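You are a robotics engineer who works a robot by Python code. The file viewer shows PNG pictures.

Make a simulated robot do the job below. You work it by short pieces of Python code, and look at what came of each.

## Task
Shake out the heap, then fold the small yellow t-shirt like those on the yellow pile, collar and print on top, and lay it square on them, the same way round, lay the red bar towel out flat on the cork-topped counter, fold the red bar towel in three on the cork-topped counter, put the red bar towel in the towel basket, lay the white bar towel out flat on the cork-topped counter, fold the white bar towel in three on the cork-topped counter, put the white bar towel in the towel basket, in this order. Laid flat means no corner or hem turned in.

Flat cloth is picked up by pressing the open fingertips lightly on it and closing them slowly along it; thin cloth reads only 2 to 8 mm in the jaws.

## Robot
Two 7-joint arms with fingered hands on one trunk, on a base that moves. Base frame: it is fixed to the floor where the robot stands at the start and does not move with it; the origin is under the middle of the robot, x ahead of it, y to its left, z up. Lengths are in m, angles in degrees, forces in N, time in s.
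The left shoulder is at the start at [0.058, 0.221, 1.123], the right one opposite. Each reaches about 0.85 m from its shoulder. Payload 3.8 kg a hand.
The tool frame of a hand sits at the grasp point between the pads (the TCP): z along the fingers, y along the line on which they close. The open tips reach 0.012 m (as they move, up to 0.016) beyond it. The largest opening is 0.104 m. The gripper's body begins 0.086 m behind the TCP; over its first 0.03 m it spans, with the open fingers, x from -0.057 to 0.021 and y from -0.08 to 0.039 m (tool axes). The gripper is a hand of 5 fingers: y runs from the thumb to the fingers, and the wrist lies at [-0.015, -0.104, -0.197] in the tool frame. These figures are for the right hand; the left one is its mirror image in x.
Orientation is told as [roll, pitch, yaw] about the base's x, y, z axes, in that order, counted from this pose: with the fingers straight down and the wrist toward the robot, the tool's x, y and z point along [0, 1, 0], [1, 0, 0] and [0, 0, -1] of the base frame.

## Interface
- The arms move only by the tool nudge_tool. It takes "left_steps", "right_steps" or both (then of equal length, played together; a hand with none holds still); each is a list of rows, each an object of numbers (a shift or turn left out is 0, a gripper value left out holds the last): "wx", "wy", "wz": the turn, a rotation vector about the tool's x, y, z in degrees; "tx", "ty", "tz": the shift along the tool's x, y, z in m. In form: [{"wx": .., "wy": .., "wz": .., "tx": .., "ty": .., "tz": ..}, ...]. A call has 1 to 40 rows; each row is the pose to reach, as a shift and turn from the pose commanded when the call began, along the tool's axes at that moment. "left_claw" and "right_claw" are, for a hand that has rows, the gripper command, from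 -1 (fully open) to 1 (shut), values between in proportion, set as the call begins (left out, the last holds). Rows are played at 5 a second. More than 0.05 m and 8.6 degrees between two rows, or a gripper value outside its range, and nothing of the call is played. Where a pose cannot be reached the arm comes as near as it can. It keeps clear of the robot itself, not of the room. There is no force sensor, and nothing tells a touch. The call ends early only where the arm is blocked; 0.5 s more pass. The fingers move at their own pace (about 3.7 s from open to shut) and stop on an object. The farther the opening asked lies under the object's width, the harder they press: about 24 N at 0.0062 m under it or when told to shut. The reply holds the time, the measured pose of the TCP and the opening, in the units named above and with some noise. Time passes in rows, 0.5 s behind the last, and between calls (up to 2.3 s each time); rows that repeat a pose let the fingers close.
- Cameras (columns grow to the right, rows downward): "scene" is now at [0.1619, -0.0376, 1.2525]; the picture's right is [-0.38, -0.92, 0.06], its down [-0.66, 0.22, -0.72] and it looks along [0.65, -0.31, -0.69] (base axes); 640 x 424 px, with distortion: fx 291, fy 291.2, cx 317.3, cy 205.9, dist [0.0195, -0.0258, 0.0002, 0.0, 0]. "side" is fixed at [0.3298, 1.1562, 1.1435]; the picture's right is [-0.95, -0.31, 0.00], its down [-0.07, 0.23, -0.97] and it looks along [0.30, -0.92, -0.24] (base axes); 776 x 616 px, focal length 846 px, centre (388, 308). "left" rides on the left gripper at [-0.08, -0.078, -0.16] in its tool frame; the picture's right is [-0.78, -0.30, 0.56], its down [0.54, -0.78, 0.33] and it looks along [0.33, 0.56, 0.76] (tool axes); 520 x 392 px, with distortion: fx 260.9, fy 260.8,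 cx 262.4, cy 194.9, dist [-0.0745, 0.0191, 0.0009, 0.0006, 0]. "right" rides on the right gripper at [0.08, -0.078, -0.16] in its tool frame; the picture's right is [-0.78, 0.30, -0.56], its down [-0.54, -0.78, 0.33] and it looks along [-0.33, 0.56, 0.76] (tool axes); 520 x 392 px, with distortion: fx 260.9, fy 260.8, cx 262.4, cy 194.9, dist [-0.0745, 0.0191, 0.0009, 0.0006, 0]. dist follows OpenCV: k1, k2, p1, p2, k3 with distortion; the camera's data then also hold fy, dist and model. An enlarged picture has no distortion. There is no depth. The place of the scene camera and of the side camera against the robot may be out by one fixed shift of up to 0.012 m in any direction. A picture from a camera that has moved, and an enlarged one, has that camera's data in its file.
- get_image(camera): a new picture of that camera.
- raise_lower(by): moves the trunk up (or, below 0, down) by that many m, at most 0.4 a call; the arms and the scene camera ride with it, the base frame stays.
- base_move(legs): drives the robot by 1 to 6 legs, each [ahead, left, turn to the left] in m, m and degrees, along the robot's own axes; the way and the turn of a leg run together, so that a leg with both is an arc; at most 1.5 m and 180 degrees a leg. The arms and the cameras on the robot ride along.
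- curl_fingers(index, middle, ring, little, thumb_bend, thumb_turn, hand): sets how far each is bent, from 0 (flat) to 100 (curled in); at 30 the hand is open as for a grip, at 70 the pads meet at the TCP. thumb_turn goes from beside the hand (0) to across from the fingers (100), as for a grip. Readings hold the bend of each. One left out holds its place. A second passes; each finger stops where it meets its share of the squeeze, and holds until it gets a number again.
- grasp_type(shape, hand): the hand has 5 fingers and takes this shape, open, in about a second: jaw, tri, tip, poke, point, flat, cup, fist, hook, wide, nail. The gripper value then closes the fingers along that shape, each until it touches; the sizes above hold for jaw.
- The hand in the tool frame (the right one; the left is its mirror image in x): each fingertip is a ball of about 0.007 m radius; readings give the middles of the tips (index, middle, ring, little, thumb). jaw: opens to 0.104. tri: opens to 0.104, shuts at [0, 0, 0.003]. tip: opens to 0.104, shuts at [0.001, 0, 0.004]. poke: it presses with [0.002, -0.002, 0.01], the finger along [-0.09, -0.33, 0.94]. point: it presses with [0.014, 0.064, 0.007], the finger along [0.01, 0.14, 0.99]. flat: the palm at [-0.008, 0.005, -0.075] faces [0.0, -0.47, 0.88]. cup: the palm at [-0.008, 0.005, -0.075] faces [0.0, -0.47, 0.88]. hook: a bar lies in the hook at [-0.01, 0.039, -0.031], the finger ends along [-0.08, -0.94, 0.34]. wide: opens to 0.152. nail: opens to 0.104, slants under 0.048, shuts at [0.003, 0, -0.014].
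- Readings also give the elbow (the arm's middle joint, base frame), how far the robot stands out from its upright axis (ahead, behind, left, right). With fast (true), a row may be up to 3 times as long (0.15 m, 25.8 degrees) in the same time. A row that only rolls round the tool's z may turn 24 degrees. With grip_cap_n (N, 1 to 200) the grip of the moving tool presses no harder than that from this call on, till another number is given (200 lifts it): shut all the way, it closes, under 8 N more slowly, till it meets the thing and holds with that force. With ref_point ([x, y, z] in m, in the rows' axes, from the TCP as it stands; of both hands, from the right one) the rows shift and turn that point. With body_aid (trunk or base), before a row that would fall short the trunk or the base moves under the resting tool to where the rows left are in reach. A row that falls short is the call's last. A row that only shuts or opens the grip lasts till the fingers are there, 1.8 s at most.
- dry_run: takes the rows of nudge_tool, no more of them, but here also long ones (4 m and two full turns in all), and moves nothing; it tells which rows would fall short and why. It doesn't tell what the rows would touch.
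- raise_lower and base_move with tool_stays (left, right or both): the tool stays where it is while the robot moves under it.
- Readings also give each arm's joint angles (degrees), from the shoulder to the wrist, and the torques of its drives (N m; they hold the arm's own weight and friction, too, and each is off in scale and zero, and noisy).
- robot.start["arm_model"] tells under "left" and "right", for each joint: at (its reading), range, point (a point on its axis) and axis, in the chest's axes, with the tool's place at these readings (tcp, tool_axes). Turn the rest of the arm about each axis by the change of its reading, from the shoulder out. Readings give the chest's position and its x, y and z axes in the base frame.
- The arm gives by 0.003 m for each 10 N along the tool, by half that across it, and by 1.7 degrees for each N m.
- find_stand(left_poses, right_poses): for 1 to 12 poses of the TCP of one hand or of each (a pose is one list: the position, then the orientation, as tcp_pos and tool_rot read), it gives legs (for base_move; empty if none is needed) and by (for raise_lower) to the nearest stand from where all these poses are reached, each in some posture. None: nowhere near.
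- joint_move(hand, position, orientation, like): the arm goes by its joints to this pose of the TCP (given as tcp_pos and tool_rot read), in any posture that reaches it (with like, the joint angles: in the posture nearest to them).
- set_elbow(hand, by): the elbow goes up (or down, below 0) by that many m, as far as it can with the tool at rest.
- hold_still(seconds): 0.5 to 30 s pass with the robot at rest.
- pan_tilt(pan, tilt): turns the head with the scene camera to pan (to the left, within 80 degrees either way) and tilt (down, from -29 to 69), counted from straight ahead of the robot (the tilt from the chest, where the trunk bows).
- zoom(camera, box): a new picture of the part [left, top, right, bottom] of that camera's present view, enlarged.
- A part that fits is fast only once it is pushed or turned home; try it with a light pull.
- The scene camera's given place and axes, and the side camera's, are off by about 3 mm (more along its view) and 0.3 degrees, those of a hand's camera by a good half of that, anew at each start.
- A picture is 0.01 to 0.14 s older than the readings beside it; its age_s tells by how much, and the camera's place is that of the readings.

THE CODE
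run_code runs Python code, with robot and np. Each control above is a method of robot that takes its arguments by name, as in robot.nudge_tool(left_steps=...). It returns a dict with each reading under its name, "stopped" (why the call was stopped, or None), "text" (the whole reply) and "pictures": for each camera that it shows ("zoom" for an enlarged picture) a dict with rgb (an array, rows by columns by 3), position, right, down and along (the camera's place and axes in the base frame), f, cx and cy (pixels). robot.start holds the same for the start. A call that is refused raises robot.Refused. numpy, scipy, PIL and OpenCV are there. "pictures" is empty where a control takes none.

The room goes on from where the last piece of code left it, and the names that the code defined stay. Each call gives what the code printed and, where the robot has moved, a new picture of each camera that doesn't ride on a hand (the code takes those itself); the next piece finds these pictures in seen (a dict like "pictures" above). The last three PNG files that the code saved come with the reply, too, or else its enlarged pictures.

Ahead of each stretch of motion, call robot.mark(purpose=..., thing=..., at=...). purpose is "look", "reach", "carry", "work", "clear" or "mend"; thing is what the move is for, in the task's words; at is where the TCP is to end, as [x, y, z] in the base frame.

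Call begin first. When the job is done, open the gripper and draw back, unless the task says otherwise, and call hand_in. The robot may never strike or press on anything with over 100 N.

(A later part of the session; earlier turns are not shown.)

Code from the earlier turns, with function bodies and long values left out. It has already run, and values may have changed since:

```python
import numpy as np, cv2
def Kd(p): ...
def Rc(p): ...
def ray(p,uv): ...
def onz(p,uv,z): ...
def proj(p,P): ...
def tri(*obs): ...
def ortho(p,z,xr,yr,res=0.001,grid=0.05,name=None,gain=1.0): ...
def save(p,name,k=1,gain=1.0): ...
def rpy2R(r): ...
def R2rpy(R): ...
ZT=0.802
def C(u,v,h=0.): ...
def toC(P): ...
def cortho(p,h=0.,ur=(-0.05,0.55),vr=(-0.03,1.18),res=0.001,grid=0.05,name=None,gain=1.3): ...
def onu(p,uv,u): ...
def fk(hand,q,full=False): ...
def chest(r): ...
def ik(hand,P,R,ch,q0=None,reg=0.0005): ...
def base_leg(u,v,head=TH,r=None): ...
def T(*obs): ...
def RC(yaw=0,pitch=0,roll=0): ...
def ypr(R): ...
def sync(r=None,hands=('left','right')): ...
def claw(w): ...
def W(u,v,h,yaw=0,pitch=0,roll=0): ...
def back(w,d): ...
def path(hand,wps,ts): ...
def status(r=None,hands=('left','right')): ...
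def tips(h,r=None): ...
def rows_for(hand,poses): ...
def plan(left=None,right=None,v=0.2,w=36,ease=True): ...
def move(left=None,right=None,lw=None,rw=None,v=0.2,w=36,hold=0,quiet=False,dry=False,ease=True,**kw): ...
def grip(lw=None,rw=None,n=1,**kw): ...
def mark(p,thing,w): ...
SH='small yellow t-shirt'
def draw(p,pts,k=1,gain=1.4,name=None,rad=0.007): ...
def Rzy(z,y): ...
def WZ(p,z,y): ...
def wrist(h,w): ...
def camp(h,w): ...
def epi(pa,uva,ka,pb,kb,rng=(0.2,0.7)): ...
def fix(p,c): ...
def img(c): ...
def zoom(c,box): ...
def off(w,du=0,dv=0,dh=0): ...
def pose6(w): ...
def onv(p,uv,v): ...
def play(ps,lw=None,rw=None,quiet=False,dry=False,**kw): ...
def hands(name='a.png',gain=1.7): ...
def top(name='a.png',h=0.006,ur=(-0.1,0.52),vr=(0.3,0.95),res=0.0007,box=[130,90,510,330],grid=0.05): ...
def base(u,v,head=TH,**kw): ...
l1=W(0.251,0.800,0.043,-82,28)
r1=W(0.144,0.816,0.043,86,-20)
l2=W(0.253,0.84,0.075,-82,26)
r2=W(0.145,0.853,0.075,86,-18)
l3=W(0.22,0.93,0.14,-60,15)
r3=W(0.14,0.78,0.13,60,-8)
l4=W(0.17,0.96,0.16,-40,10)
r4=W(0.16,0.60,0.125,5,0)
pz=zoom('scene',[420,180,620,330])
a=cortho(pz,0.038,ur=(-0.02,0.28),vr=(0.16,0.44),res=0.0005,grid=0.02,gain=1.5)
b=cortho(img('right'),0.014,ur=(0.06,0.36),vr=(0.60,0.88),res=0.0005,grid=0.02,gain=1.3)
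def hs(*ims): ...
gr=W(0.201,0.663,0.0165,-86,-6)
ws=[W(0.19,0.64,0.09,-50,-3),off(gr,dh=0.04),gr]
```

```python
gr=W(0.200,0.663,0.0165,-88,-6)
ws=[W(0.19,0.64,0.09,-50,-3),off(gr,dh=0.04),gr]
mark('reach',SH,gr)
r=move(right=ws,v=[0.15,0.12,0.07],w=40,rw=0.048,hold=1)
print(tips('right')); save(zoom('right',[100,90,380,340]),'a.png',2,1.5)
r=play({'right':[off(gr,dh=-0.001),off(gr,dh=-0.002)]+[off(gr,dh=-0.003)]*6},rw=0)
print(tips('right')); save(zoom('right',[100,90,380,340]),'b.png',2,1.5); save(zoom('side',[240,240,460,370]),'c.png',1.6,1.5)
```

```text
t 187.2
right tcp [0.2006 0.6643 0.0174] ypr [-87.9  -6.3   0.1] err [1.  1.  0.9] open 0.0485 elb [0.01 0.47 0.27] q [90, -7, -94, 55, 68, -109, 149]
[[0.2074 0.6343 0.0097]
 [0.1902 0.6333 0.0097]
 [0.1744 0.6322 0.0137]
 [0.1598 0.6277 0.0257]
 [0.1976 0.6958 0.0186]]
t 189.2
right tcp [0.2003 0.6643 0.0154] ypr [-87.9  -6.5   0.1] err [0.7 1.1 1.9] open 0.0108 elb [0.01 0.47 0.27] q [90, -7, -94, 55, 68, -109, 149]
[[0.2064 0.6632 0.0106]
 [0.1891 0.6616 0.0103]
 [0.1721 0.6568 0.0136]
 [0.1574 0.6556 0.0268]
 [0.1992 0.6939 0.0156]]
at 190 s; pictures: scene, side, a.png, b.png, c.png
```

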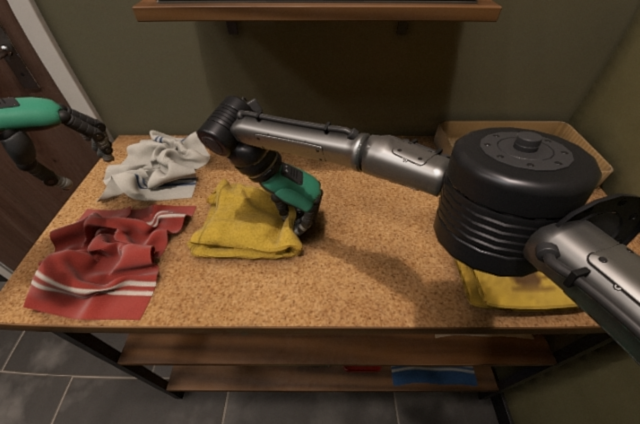

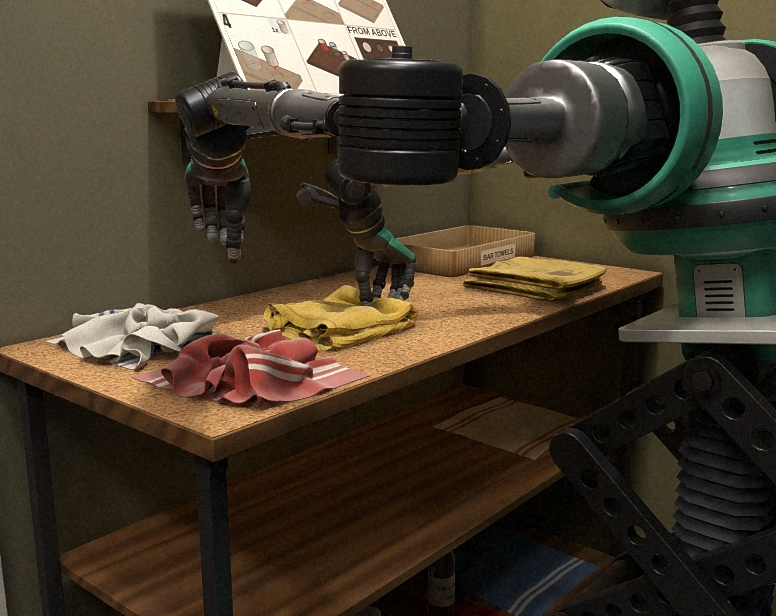

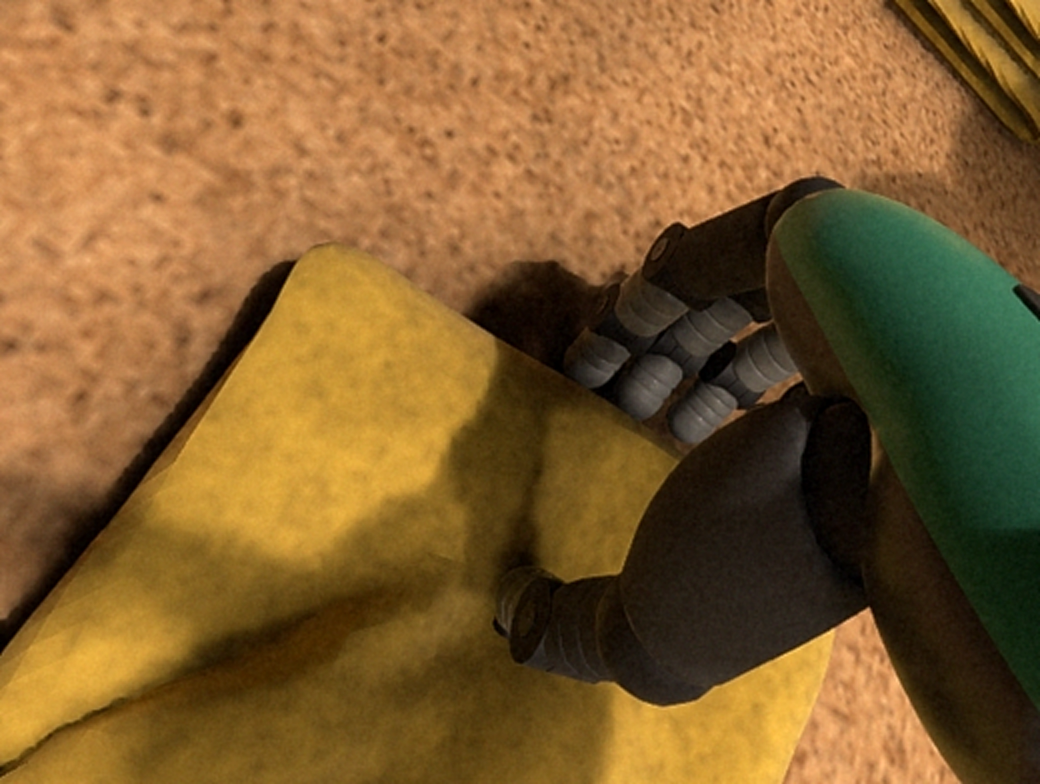

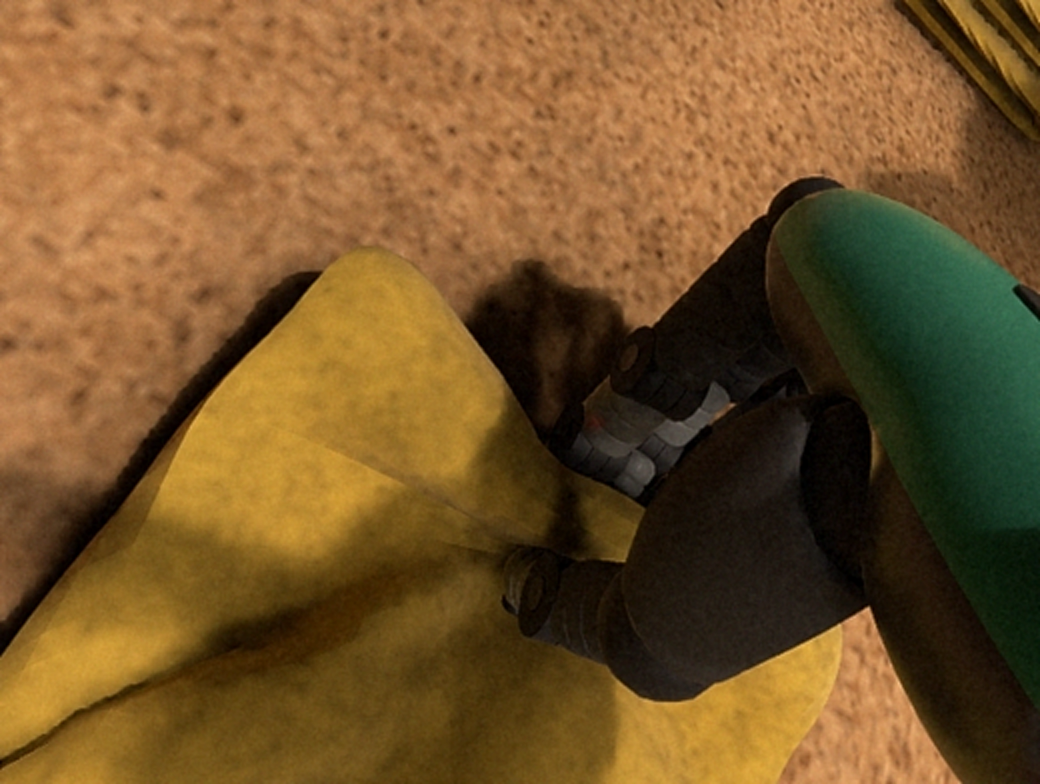

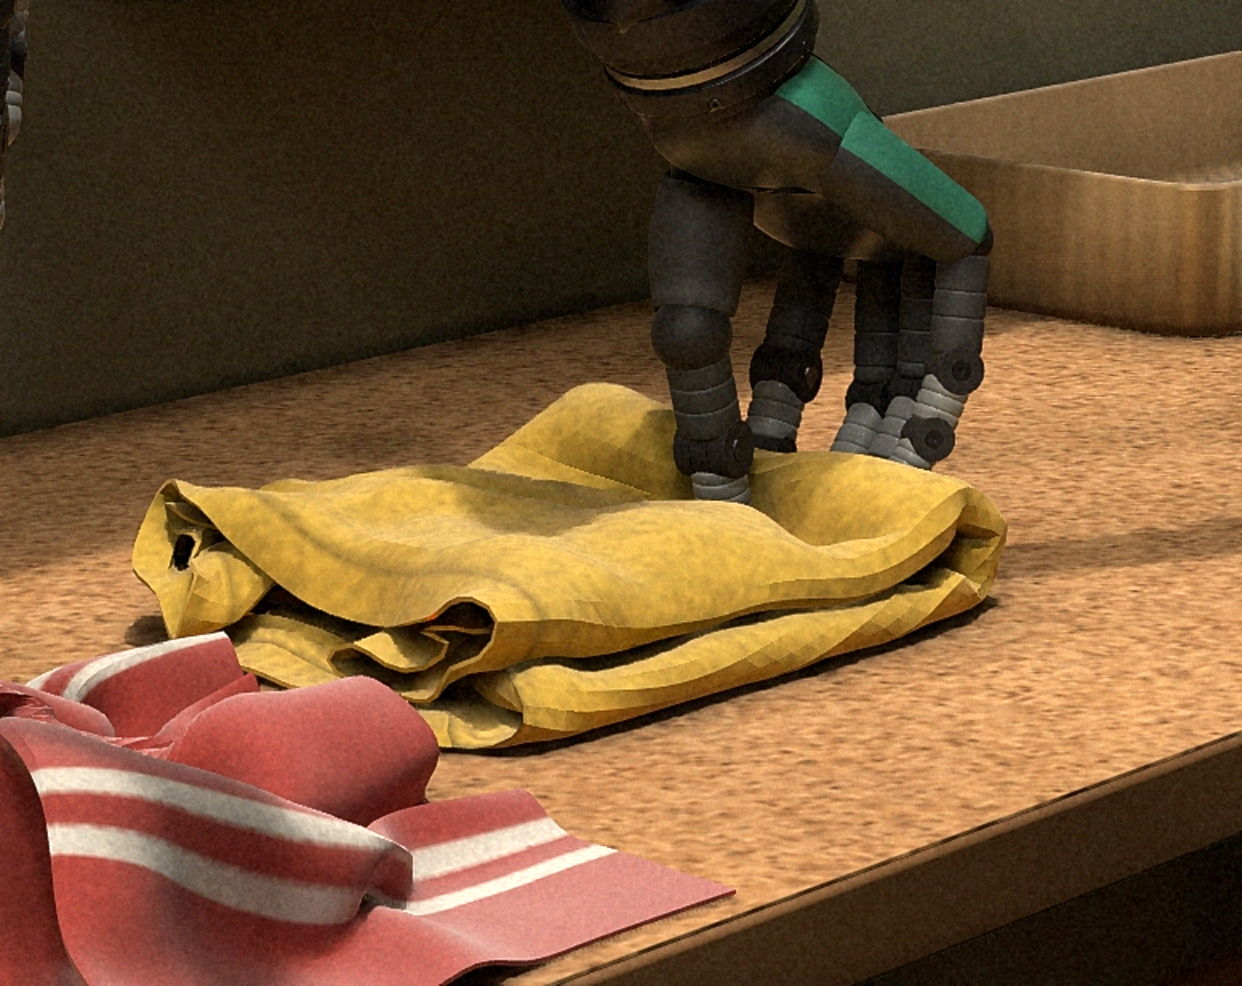

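```python
import inspect
ps=img('side'); pr=img('right'); pc=img('scene')
save(ps,'side.png',1); save(pr,'right.png',2); save(pc,'scene.png',2)
status()
print(tips('right'))
```

```text
left tcp [0.1701 0.961  0.1605] ypr [-40.1  10.1   0.2] err [0.5 0.8 0.5] open 0.0497 elb [-0.25  1.14  0.32] q [78, 90, -66, 109, 111, -49, -29]
right tcp [0.2003 0.6643 0.0154] ypr [-87.9  -6.5   0.1] err [0.7 1.1 1.9] open 0.0108 elb [0.01 0.47 0.27] q [90, -7, -94, 55, 68, -109, 149]
[[0.2064 0.6632 0.0106]
 [0.1891 0.6616 0.0103]
 [0.1721 0.6568 0.0136]
 [0.1574 0.6556 0.0268]
 [0.1992 0.6939 0.0156]]
at 190 s; pictures: side.png, right.png, scene.png
```

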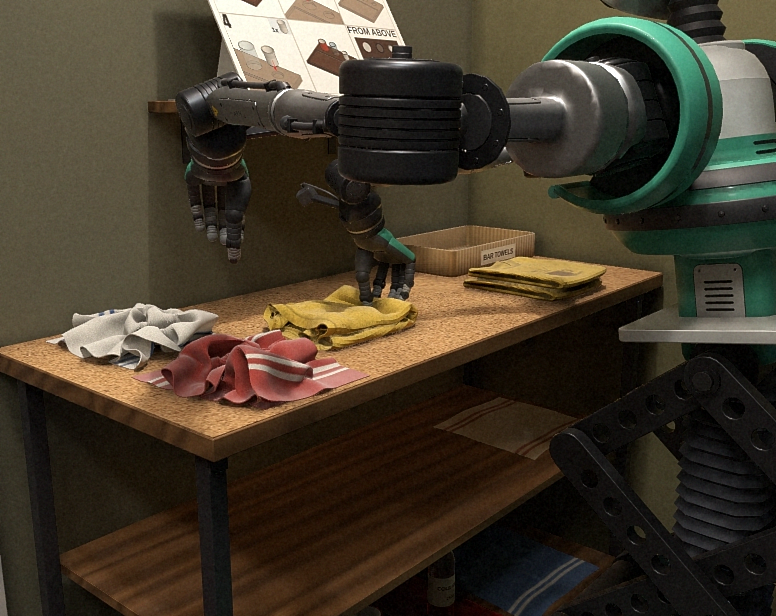

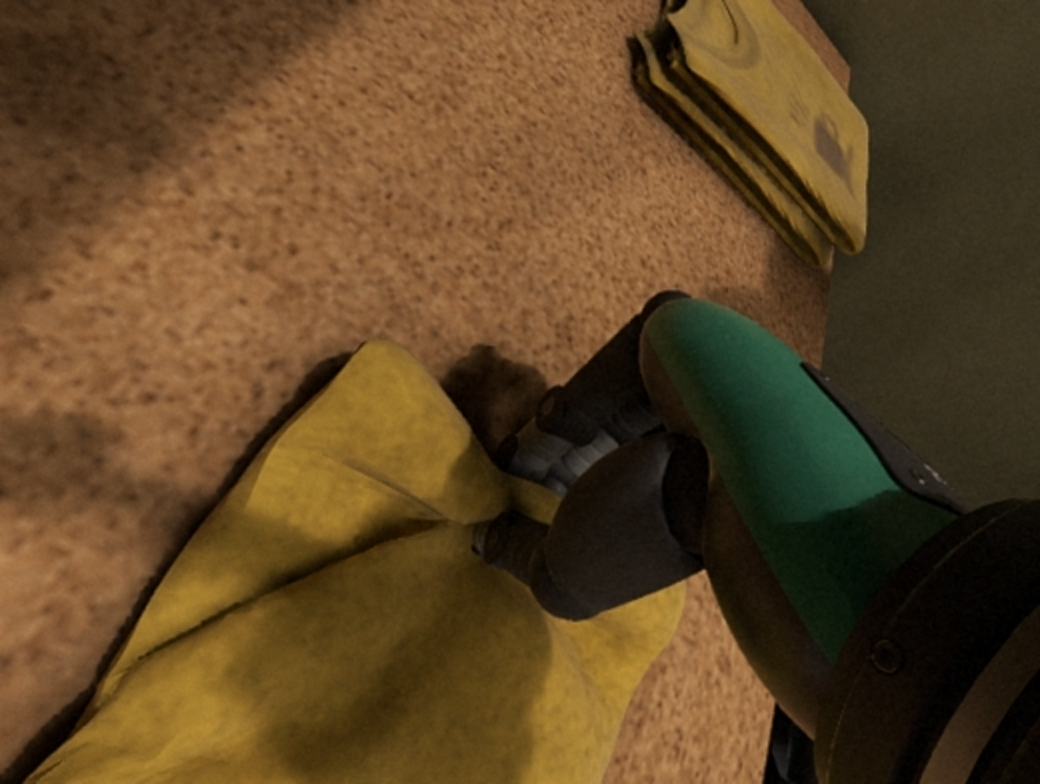

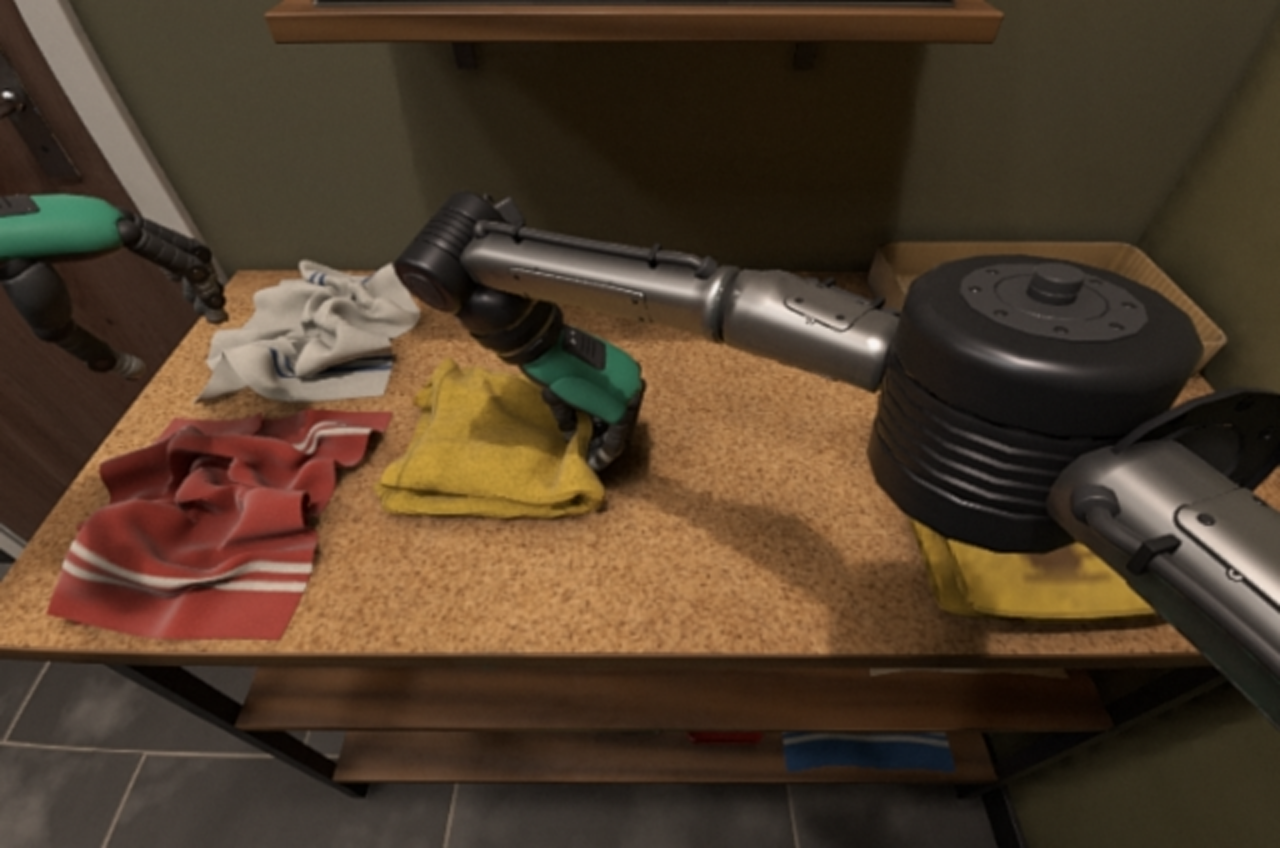

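```python
w=W(0.199,0.668,0.036,-88,-5)
mark('carry',SH,W(0.13,0.70,0.25,-55,0))
r=play({'right':[W(0.200,0.665,0.018,-88,-6),W(0.200,0.666,0.022,-88,-6),W(0.200,0.667,0.026,-88,-6),W(0.199,0.668,0.031,-88,-5),w]})
print(tips('right'))
ps=zoom('side',[230,180,470,370]); pr=img('right')
save(ps,'side.png',1); save(pr,'right.png',2)
```

```text
t 191.3
right tcp [0.1997 0.6695 0.0361] ypr [-87.9  -5.2   0. ] err [1.2 1.2 0.1] open 0.0 elb [0.01 0.48 0.28] q [92, -9, -93, 54, 68, -112, 149]
[[0.2055 0.6709 0.0333]
 [0.1866 0.6693 0.0314]
 [0.172  0.6677 0.0358]
 [0.1566 0.6648 0.048 ]
 [0.1997 0.6876 0.0343]]
at 192 s; pictures: scene, side, side.png, right.png
```

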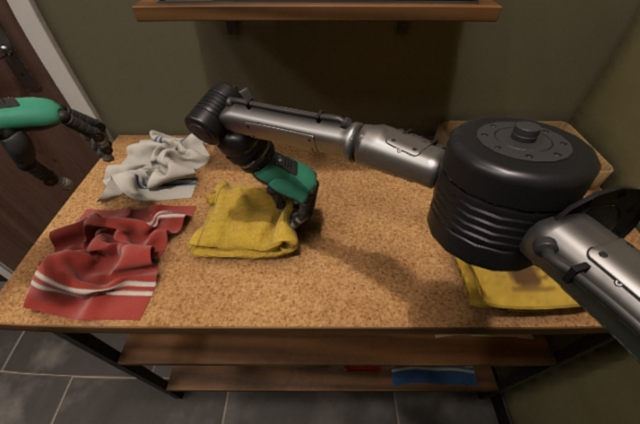

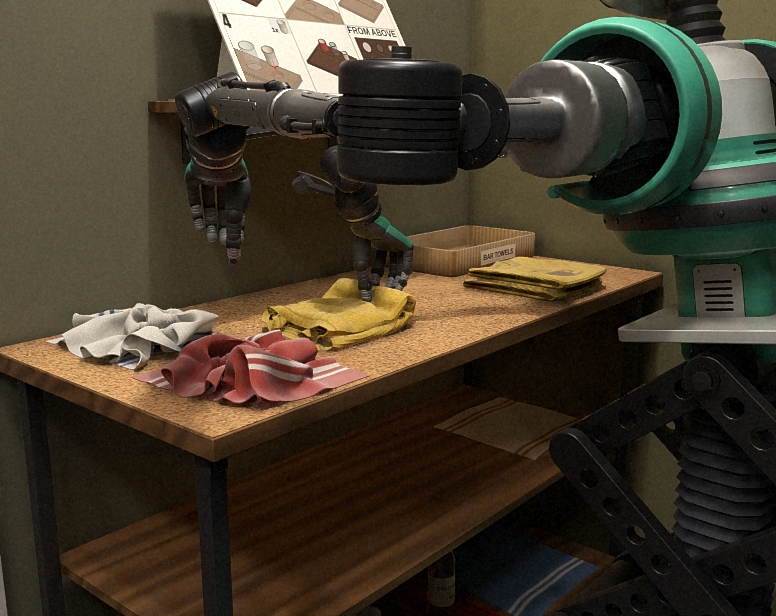

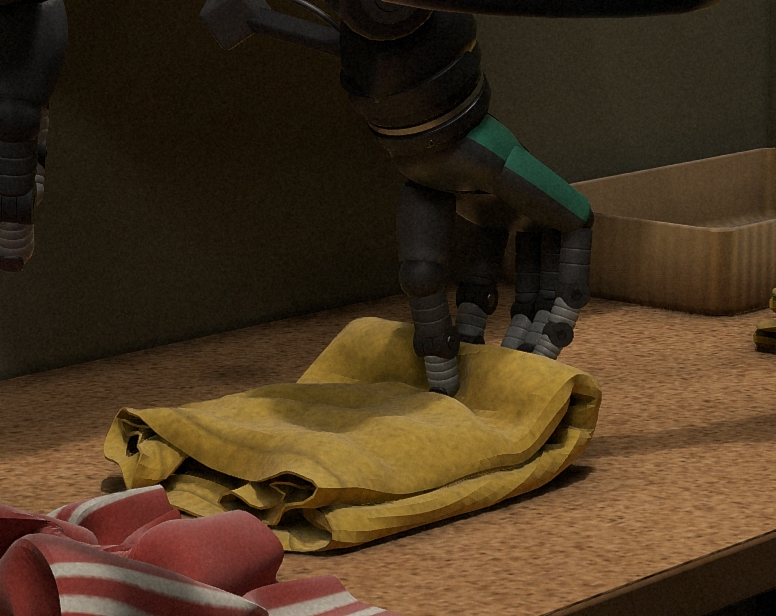

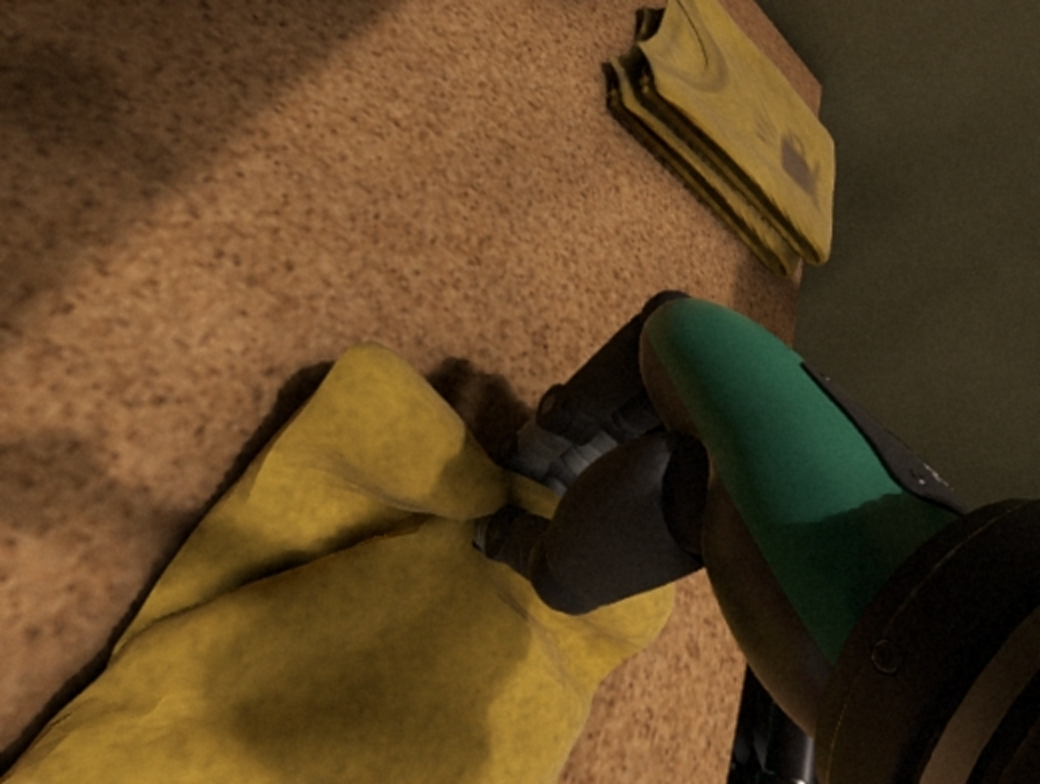

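```python
pathR=[W(0.190,0.685,0.085,-84,-3),W(0.160,0.715,0.165,-74,0),W(0.135,0.70,0.235,-58,0)]
for w in pathR: print('cam',toC(camp('right',w)).round(3),'wrist',toC(wrist('right',w)).round(3))
d=move(right=pathR,v=0.13,w=25,dry=True); print(d['text'][:600])
```

```text
cam [-0.589  1.265 -0.553] wrist [-0.684  1.24  -0.515]
cam [-0.651  1.292 -0.477] wrist [-0.742  1.253 -0.44 ]
cam [-0.7    1.268 -0.407] wrist [-0.775  1.205 -0.37 ]
dry 10 rows: every row is in reach
right 
every row is in reach
right fingertips at the last pose, as now bent (base frame): [[0.714, -0.038, 1.034], [0.695, -0.042, 1.033], [0.681, -0.044, 1.037], [0.666, -0.048, 1.049], [0.706, -0.022, 1.034]]
at 192 s; pictures: scene, side
```

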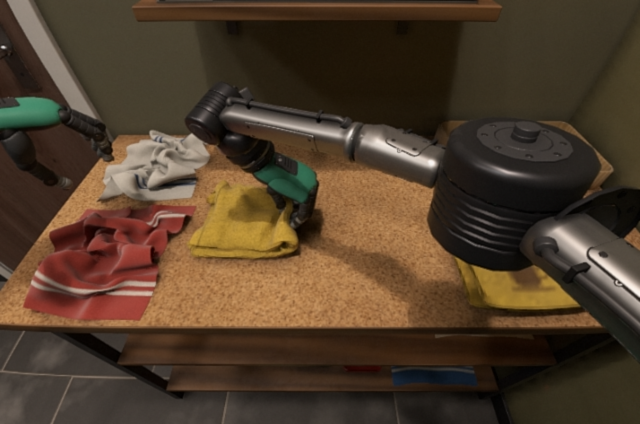

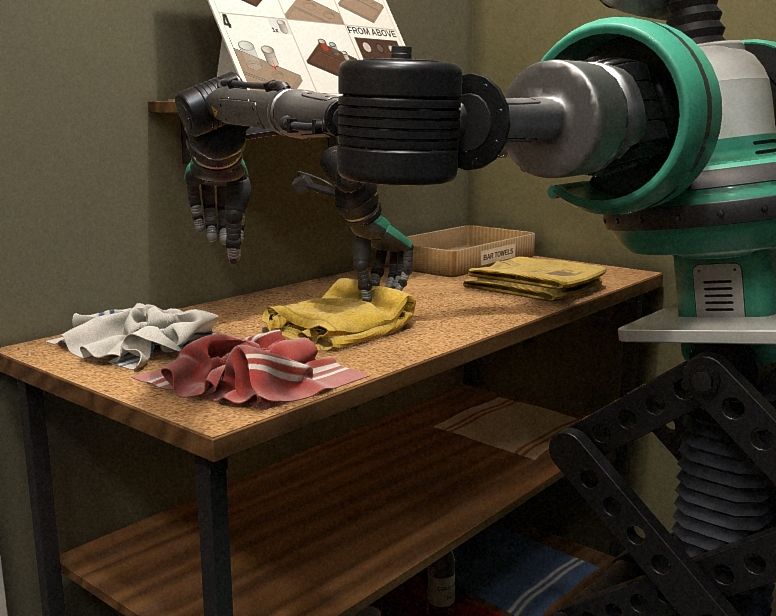

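```python
for w in pathR: print('cam',camp('right',w).round(3),'wrist',wrist('right',w).round(3))
assert all(camp('right',w)[0]<0.262 or camp('right',w)[2]<0.28 for w in pathR)
r=move(right=pathR,v=0.13,w=25)
print(tips('right'))
ps=zoom('side',[200,100,500,380]); pr=img('right')
save(ps,'side.png',1); save(pr,'right.png',2)
```

```text
cam [0.262 0.762 0.249] wrist [0.165 0.776 0.287]
cam [0.215 0.812 0.325] wrist [0.117 0.811 0.362]
cam [0.162 0.808 0.395] wrist [0.067 0.78  0.432]
t 194.0
right tcp [0.1349 0.7008 0.2352] ypr [-58.    0.1  -0. ] err [0.2 0.8 0.2] open 0.0 elb [-0.01  0.46  0.43] q [123, -6, -96, 78, 89, -115, 134]
[[0.1397 0.7042 0.2317]
 [0.1239 0.6941 0.2304]
 [0.1118 0.6855 0.235 ]
 [0.0994 0.6762 0.2473]
 [0.1281 0.7149 0.2318]]
at 195 s; pictures: scene, side, side.png, right.png
```

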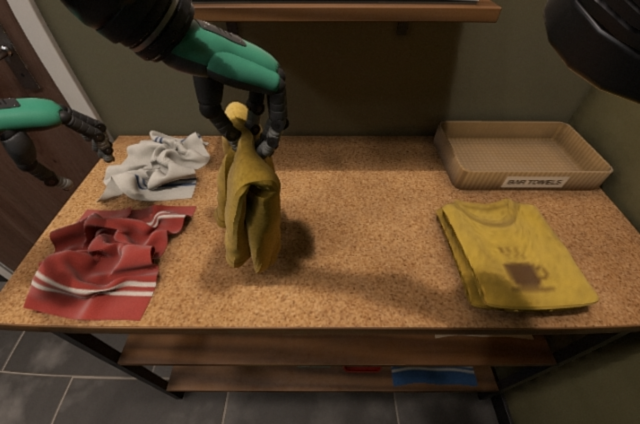

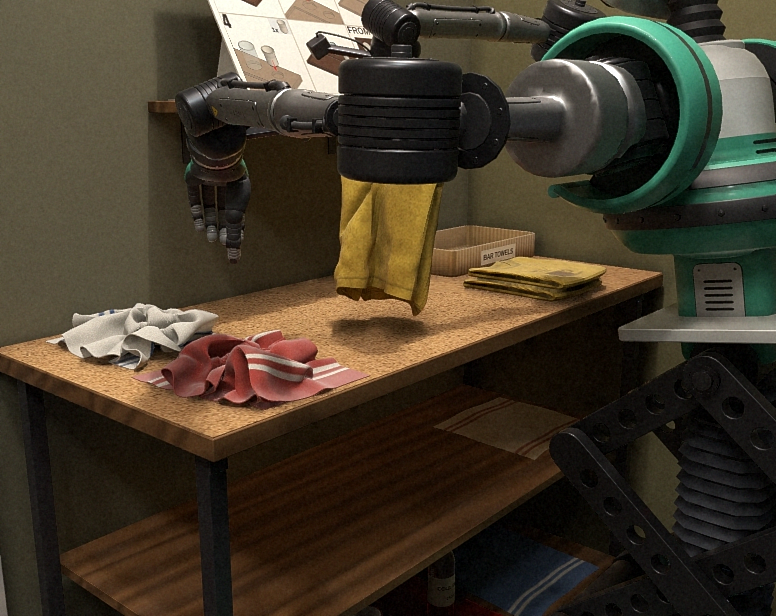

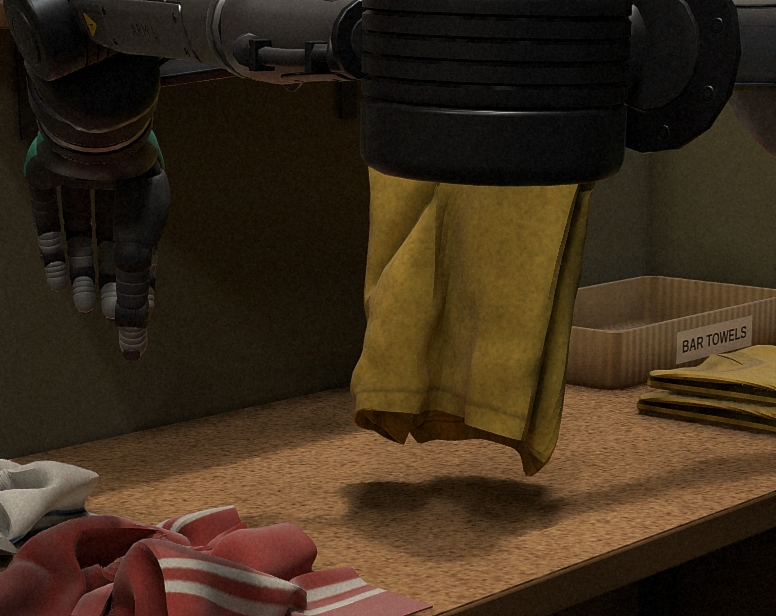

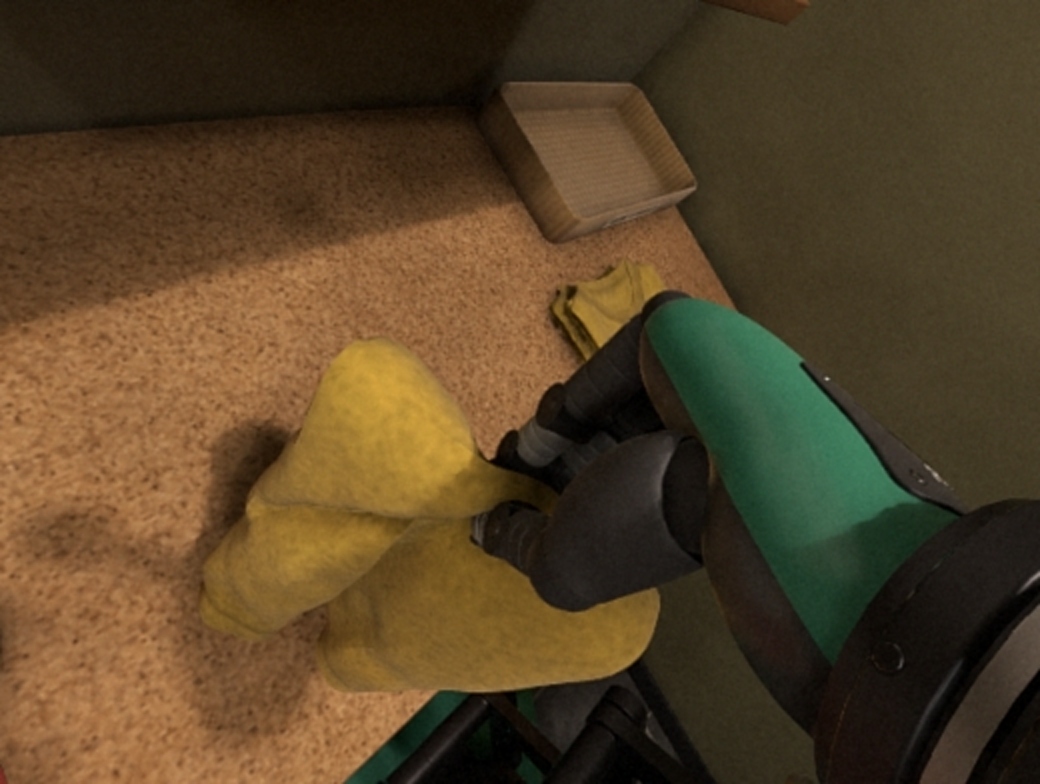

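```python
mark('carry',SH,W(0.225,0.298,0.26,0,10))
r=base(-0.42,0.6235)
pathR=[W(0.10,0.55,0.262,-35,3),W(0.175,0.37,0.268,-8,6),W(0.222,0.298,0.262,0,8)]
for w in pathR: print('cam',camp('right',w).round(3),'wrist',wrist('right',w).round(3))
d=move(right=pathR,v=0.2,w=30,dry=True); print(d['text'][:200])
p=top('a.png',h=0.038,ur=(-0.05,0.35),vr=(0.1,0.5),res=0.0005,box=[360,100,600,300],grid=0.02)
```

```text
leg [-0.0911, -0.0001, 0.0] stopped None base [-0.4192  0.6222] -22.9
left tcp [0.0783 0.9612 0.1617] ypr [-40.1  10.2   0.3] err [0. 0. 0.] open 0.0497 elb [-0.34  1.14  0.32] q [78, 90, -66, 109, 111, -49, -29]
right tcp [0.0427 0.7009 0.2361] ypr [-58.    0.1   0.1] err [0. 0. 0.] open 0.0 elb [-0.1   0.46  0.43] q [123, -6, -96, 78, 89, -115, 134]
cam [0.075 0.665 0.418] wrist [-0.002  0.603  0.453]
cam [0.093 0.462 0.419] wrist [0.05  0.372 0.453]
cam [0.122 0.378 0.41 ] wrist [0.092 0.283 0.443]
dry 13 rows: every row is in reach
right 
every row is in reach
right fingertips at the last pose, as now bent (base frame): [[0.635, -0.44, 1.06], [0.627, -0.457, 1.058], [0.621, -0.471, 1.063], [0.615, -0.485, 1.075], [0.618, -0.437, 1.058]
at 197 s; pictures: scene, side, a.png
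```

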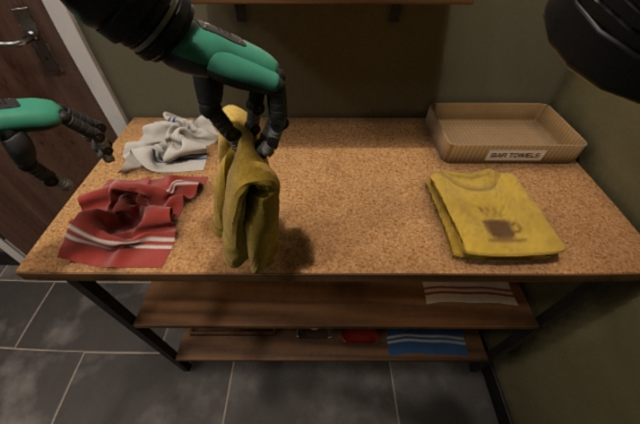

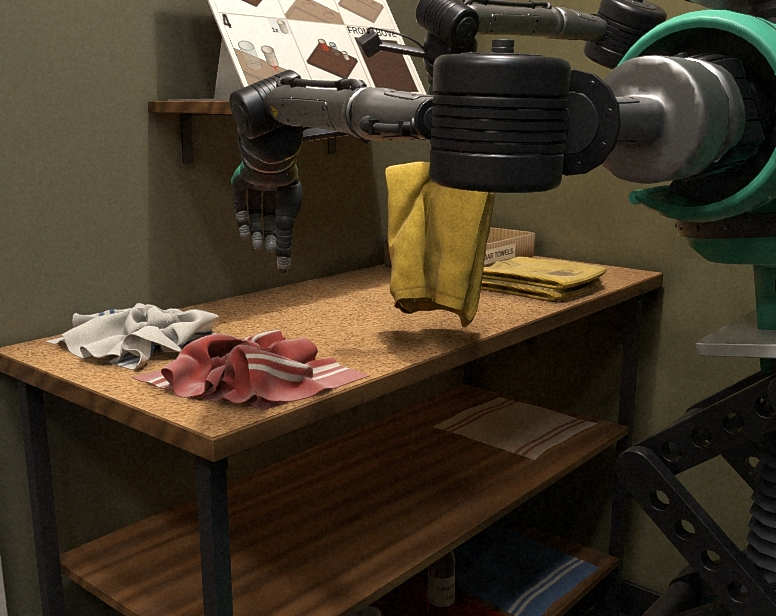

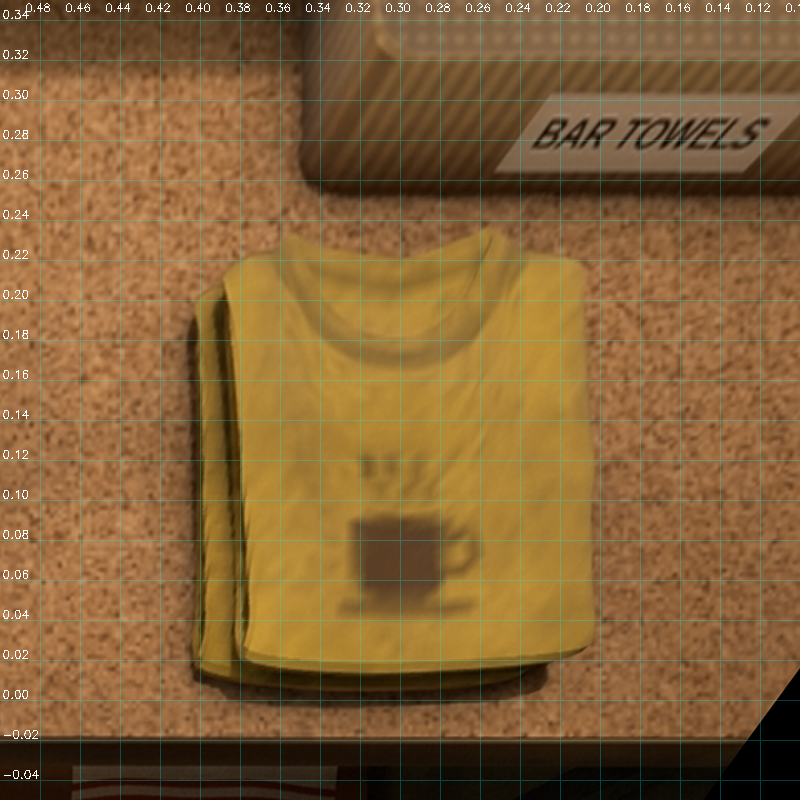

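```python
r=move(right=pathR,v=0.2,w=30,hold=2)
print(tips('right'))
ps=zoom('side',[400,100,660,340]); pr=img('right'); pc=zoom('scene',[380,40,620,280])
save(ps,'side.png',1); save(pr,'right.png',2); save(pc,'sc.png',1)
```

```text
t 203.0
right tcp [0.2244 0.2978 0.2609] ypr [-0.4  7.9  0. ] err [ 2.1 -1.1 -1.1] open 0.0 elb [-0.21  0.16  0.39] q [125, 61, -104, 88, 80, -59, 32]
[[0.2262 0.3041 0.257 ]
 [0.2226 0.2865 0.2576]
 [0.225  0.2701 0.2608]
 [0.2245 0.2546 0.2732]
 [0.2101 0.3029 0.2569]]
at 204 s; pictures: scene, side, side.png, right.png, sc.png
```

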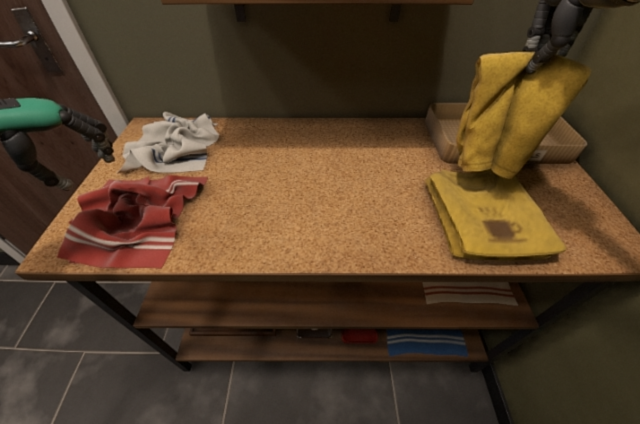

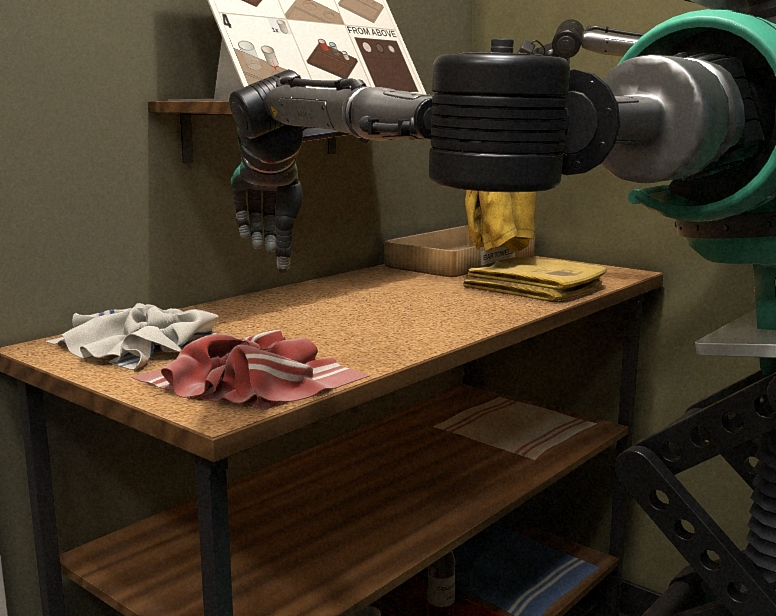

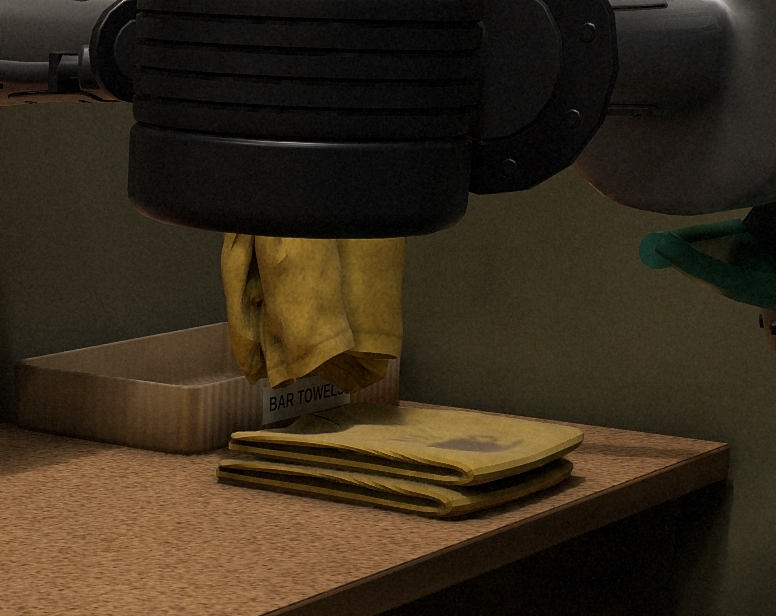

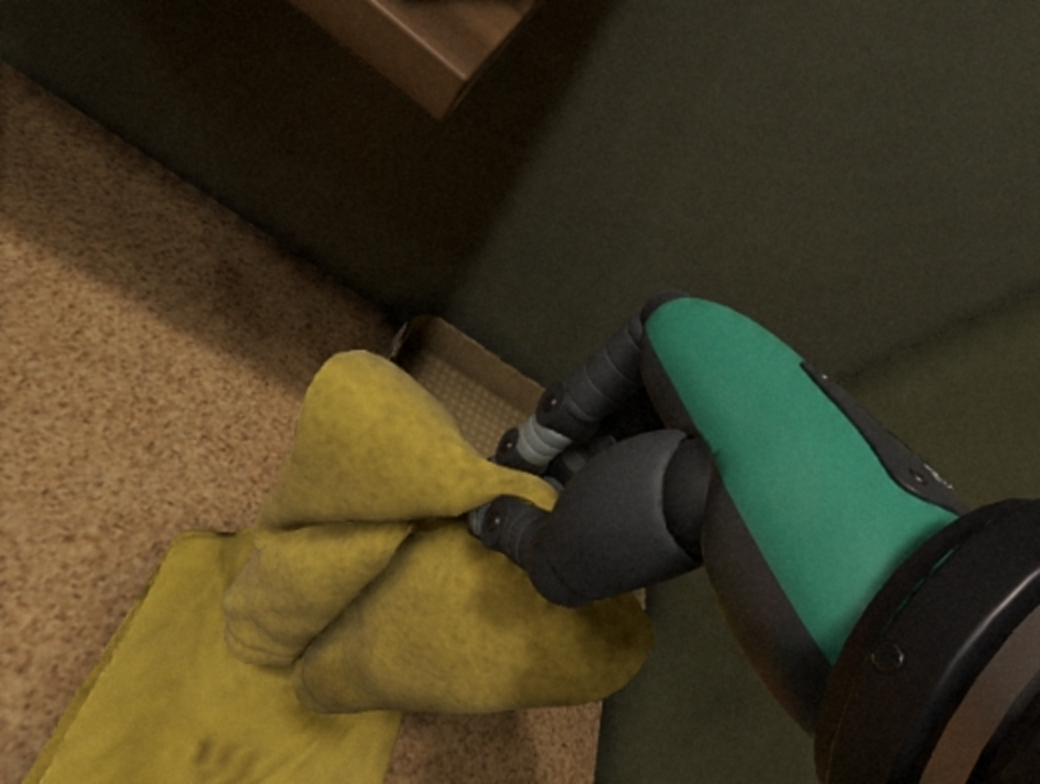

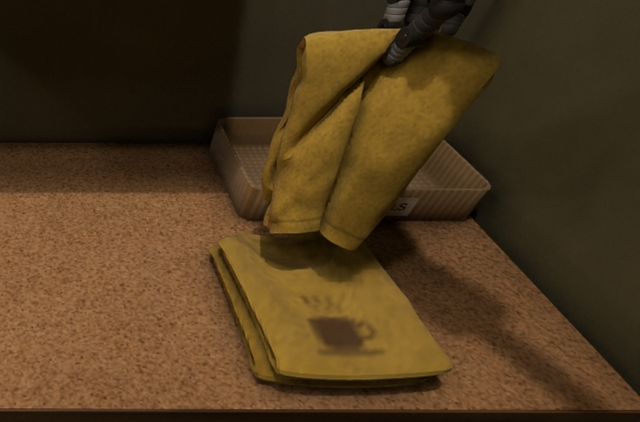

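```python
ps2=zoom('side',[450,180,570,300]); pc2=zoom('scene',[440,120,560,220]); pr2=zoom('right',[80,240,260,380])
save(ps2,'side.png',1,1.5); save(pc2,'sc.png',1.3,1.4); save(pr2,'right.png',1.5,1.4)
print(ps2['rgb'].shape,pc2['rgb'].shape,pr2['rgb'].shape)
```

```text
(616, 776, 3) (422, 640, 3) (392, 520, 3)
at 206 s; pictures: side.png, sc.png, right.png
```

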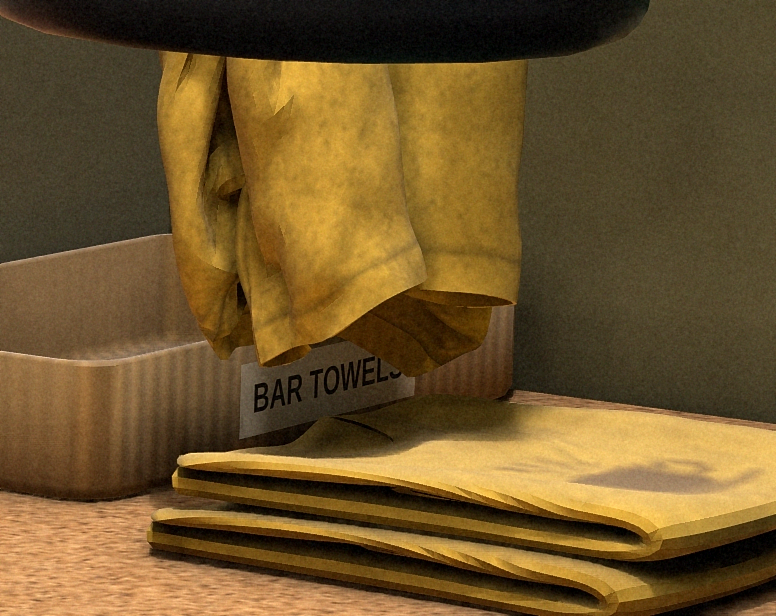

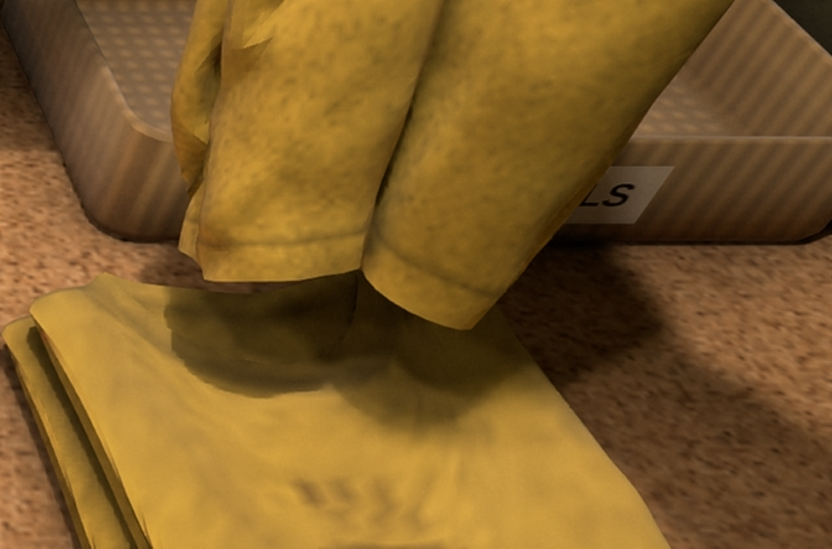

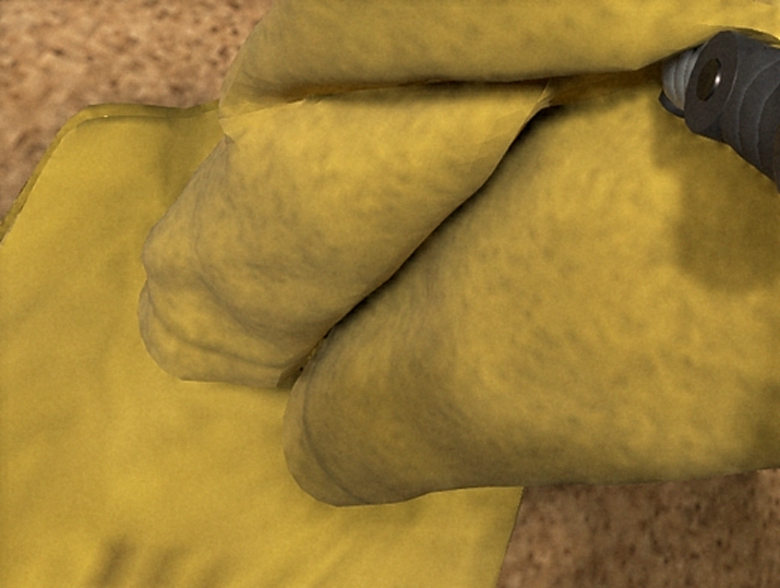

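```python
print('R hem corner',T((ps2,(517,304),1),(pc2,(471,329),1.3)))
print('mid hem',T((ps2,(426,279),1),(pc2,(360,270),1.3)))
print('L hem',T((ps2,(300,346),1),(pc2,(204,279),1.3)))
print('L hem inner',T((ps2,(262,364),1),(pc2,(180,250),1.3)))
print('top L',toC(onz(pc,(301,38),ZT+0.265)),'top R',toC(onz(pc,(499,58),ZT+0.255)))
```

```text
R hem corner (array([0.1453, 0.273 , 0.0888]), [0.0006, 0.0006])
mid hem (array([0.1623, 0.3083, 0.1002]), [0.0009, 0.0009])
L hem (array([0.1904, 0.3433, 0.0753]), [0.0035, 0.0035])
L hem inner (array([0.2111, 0.3413, 0.0679]), [0.0005, 0.0005])
top L [0.2441 0.3664 0.265 ] top R [0.2239 0.1863 0.255 ]
at 206 s; pictures: none, as the robot has not moved
```

```python
print('top L',T((pc,(303,38),1),(pr,(335,358),2)))
print('top R',T((pc,(499,60),1),(pr,(645,650),2)))
print('thumb',T((pc,(390,60),1),(pr,(478,520),2)))
print('R hem',T((ps2,(517,304),1),(pr2,(300,480),1.5)))
```

```text
top L (array([0.2226, 0.3755, 0.2728]), [0.0004, 0.0004])
top R (array([0.1876, 0.2243, 0.2664]), [0.005, 0.005])
thumb (array([0.2027, 0.3056, 0.2624]), [0.0034, 0.0034])
R hem (array([0.1416, 0.2928, 0.0915]), [0.0065, 0.0065])
at 206 s; pictures: none, as the robot has not moved
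```

```python
mark('carry',SH,W(0.04,0.298,0.065,0,50))
pathR=[W(0.245,0.298,0.252,2,24),W(0.252,0.298,0.232,3,38)]
d=move(right=pathR,v=0.1,w=25,dry=True); print(d['text'][:100])
r=move(right=pathR,v=0.1,w=25)
ps=zoom('side',[420,160,620,320]); pr=img('right'); pc=zoom('scene',[380,40,620,280])
save(ps,'side.png',1,1.4); save(pr,'right.png',2); save(pc,'sc.png',1.3,1.3)
```

```text
dry 8 rows: every row is in reach
right 
every row is in reach
right fingertips at the last pose, as now bent (base frame): [[0.664, -0.452, 
t 207.7
right tcp [0.2537 0.2979 0.2311] ypr [ 2.9 37.9 -0.2] err [ 1.5 -0.7 -0.9] open 0.0 elb [-0.25  0.13  0.34] q [111, 72, -103, 103, 29, -30, 69]
at 208 s; pictures: scene, side, side.png, right.png, sc.png
```

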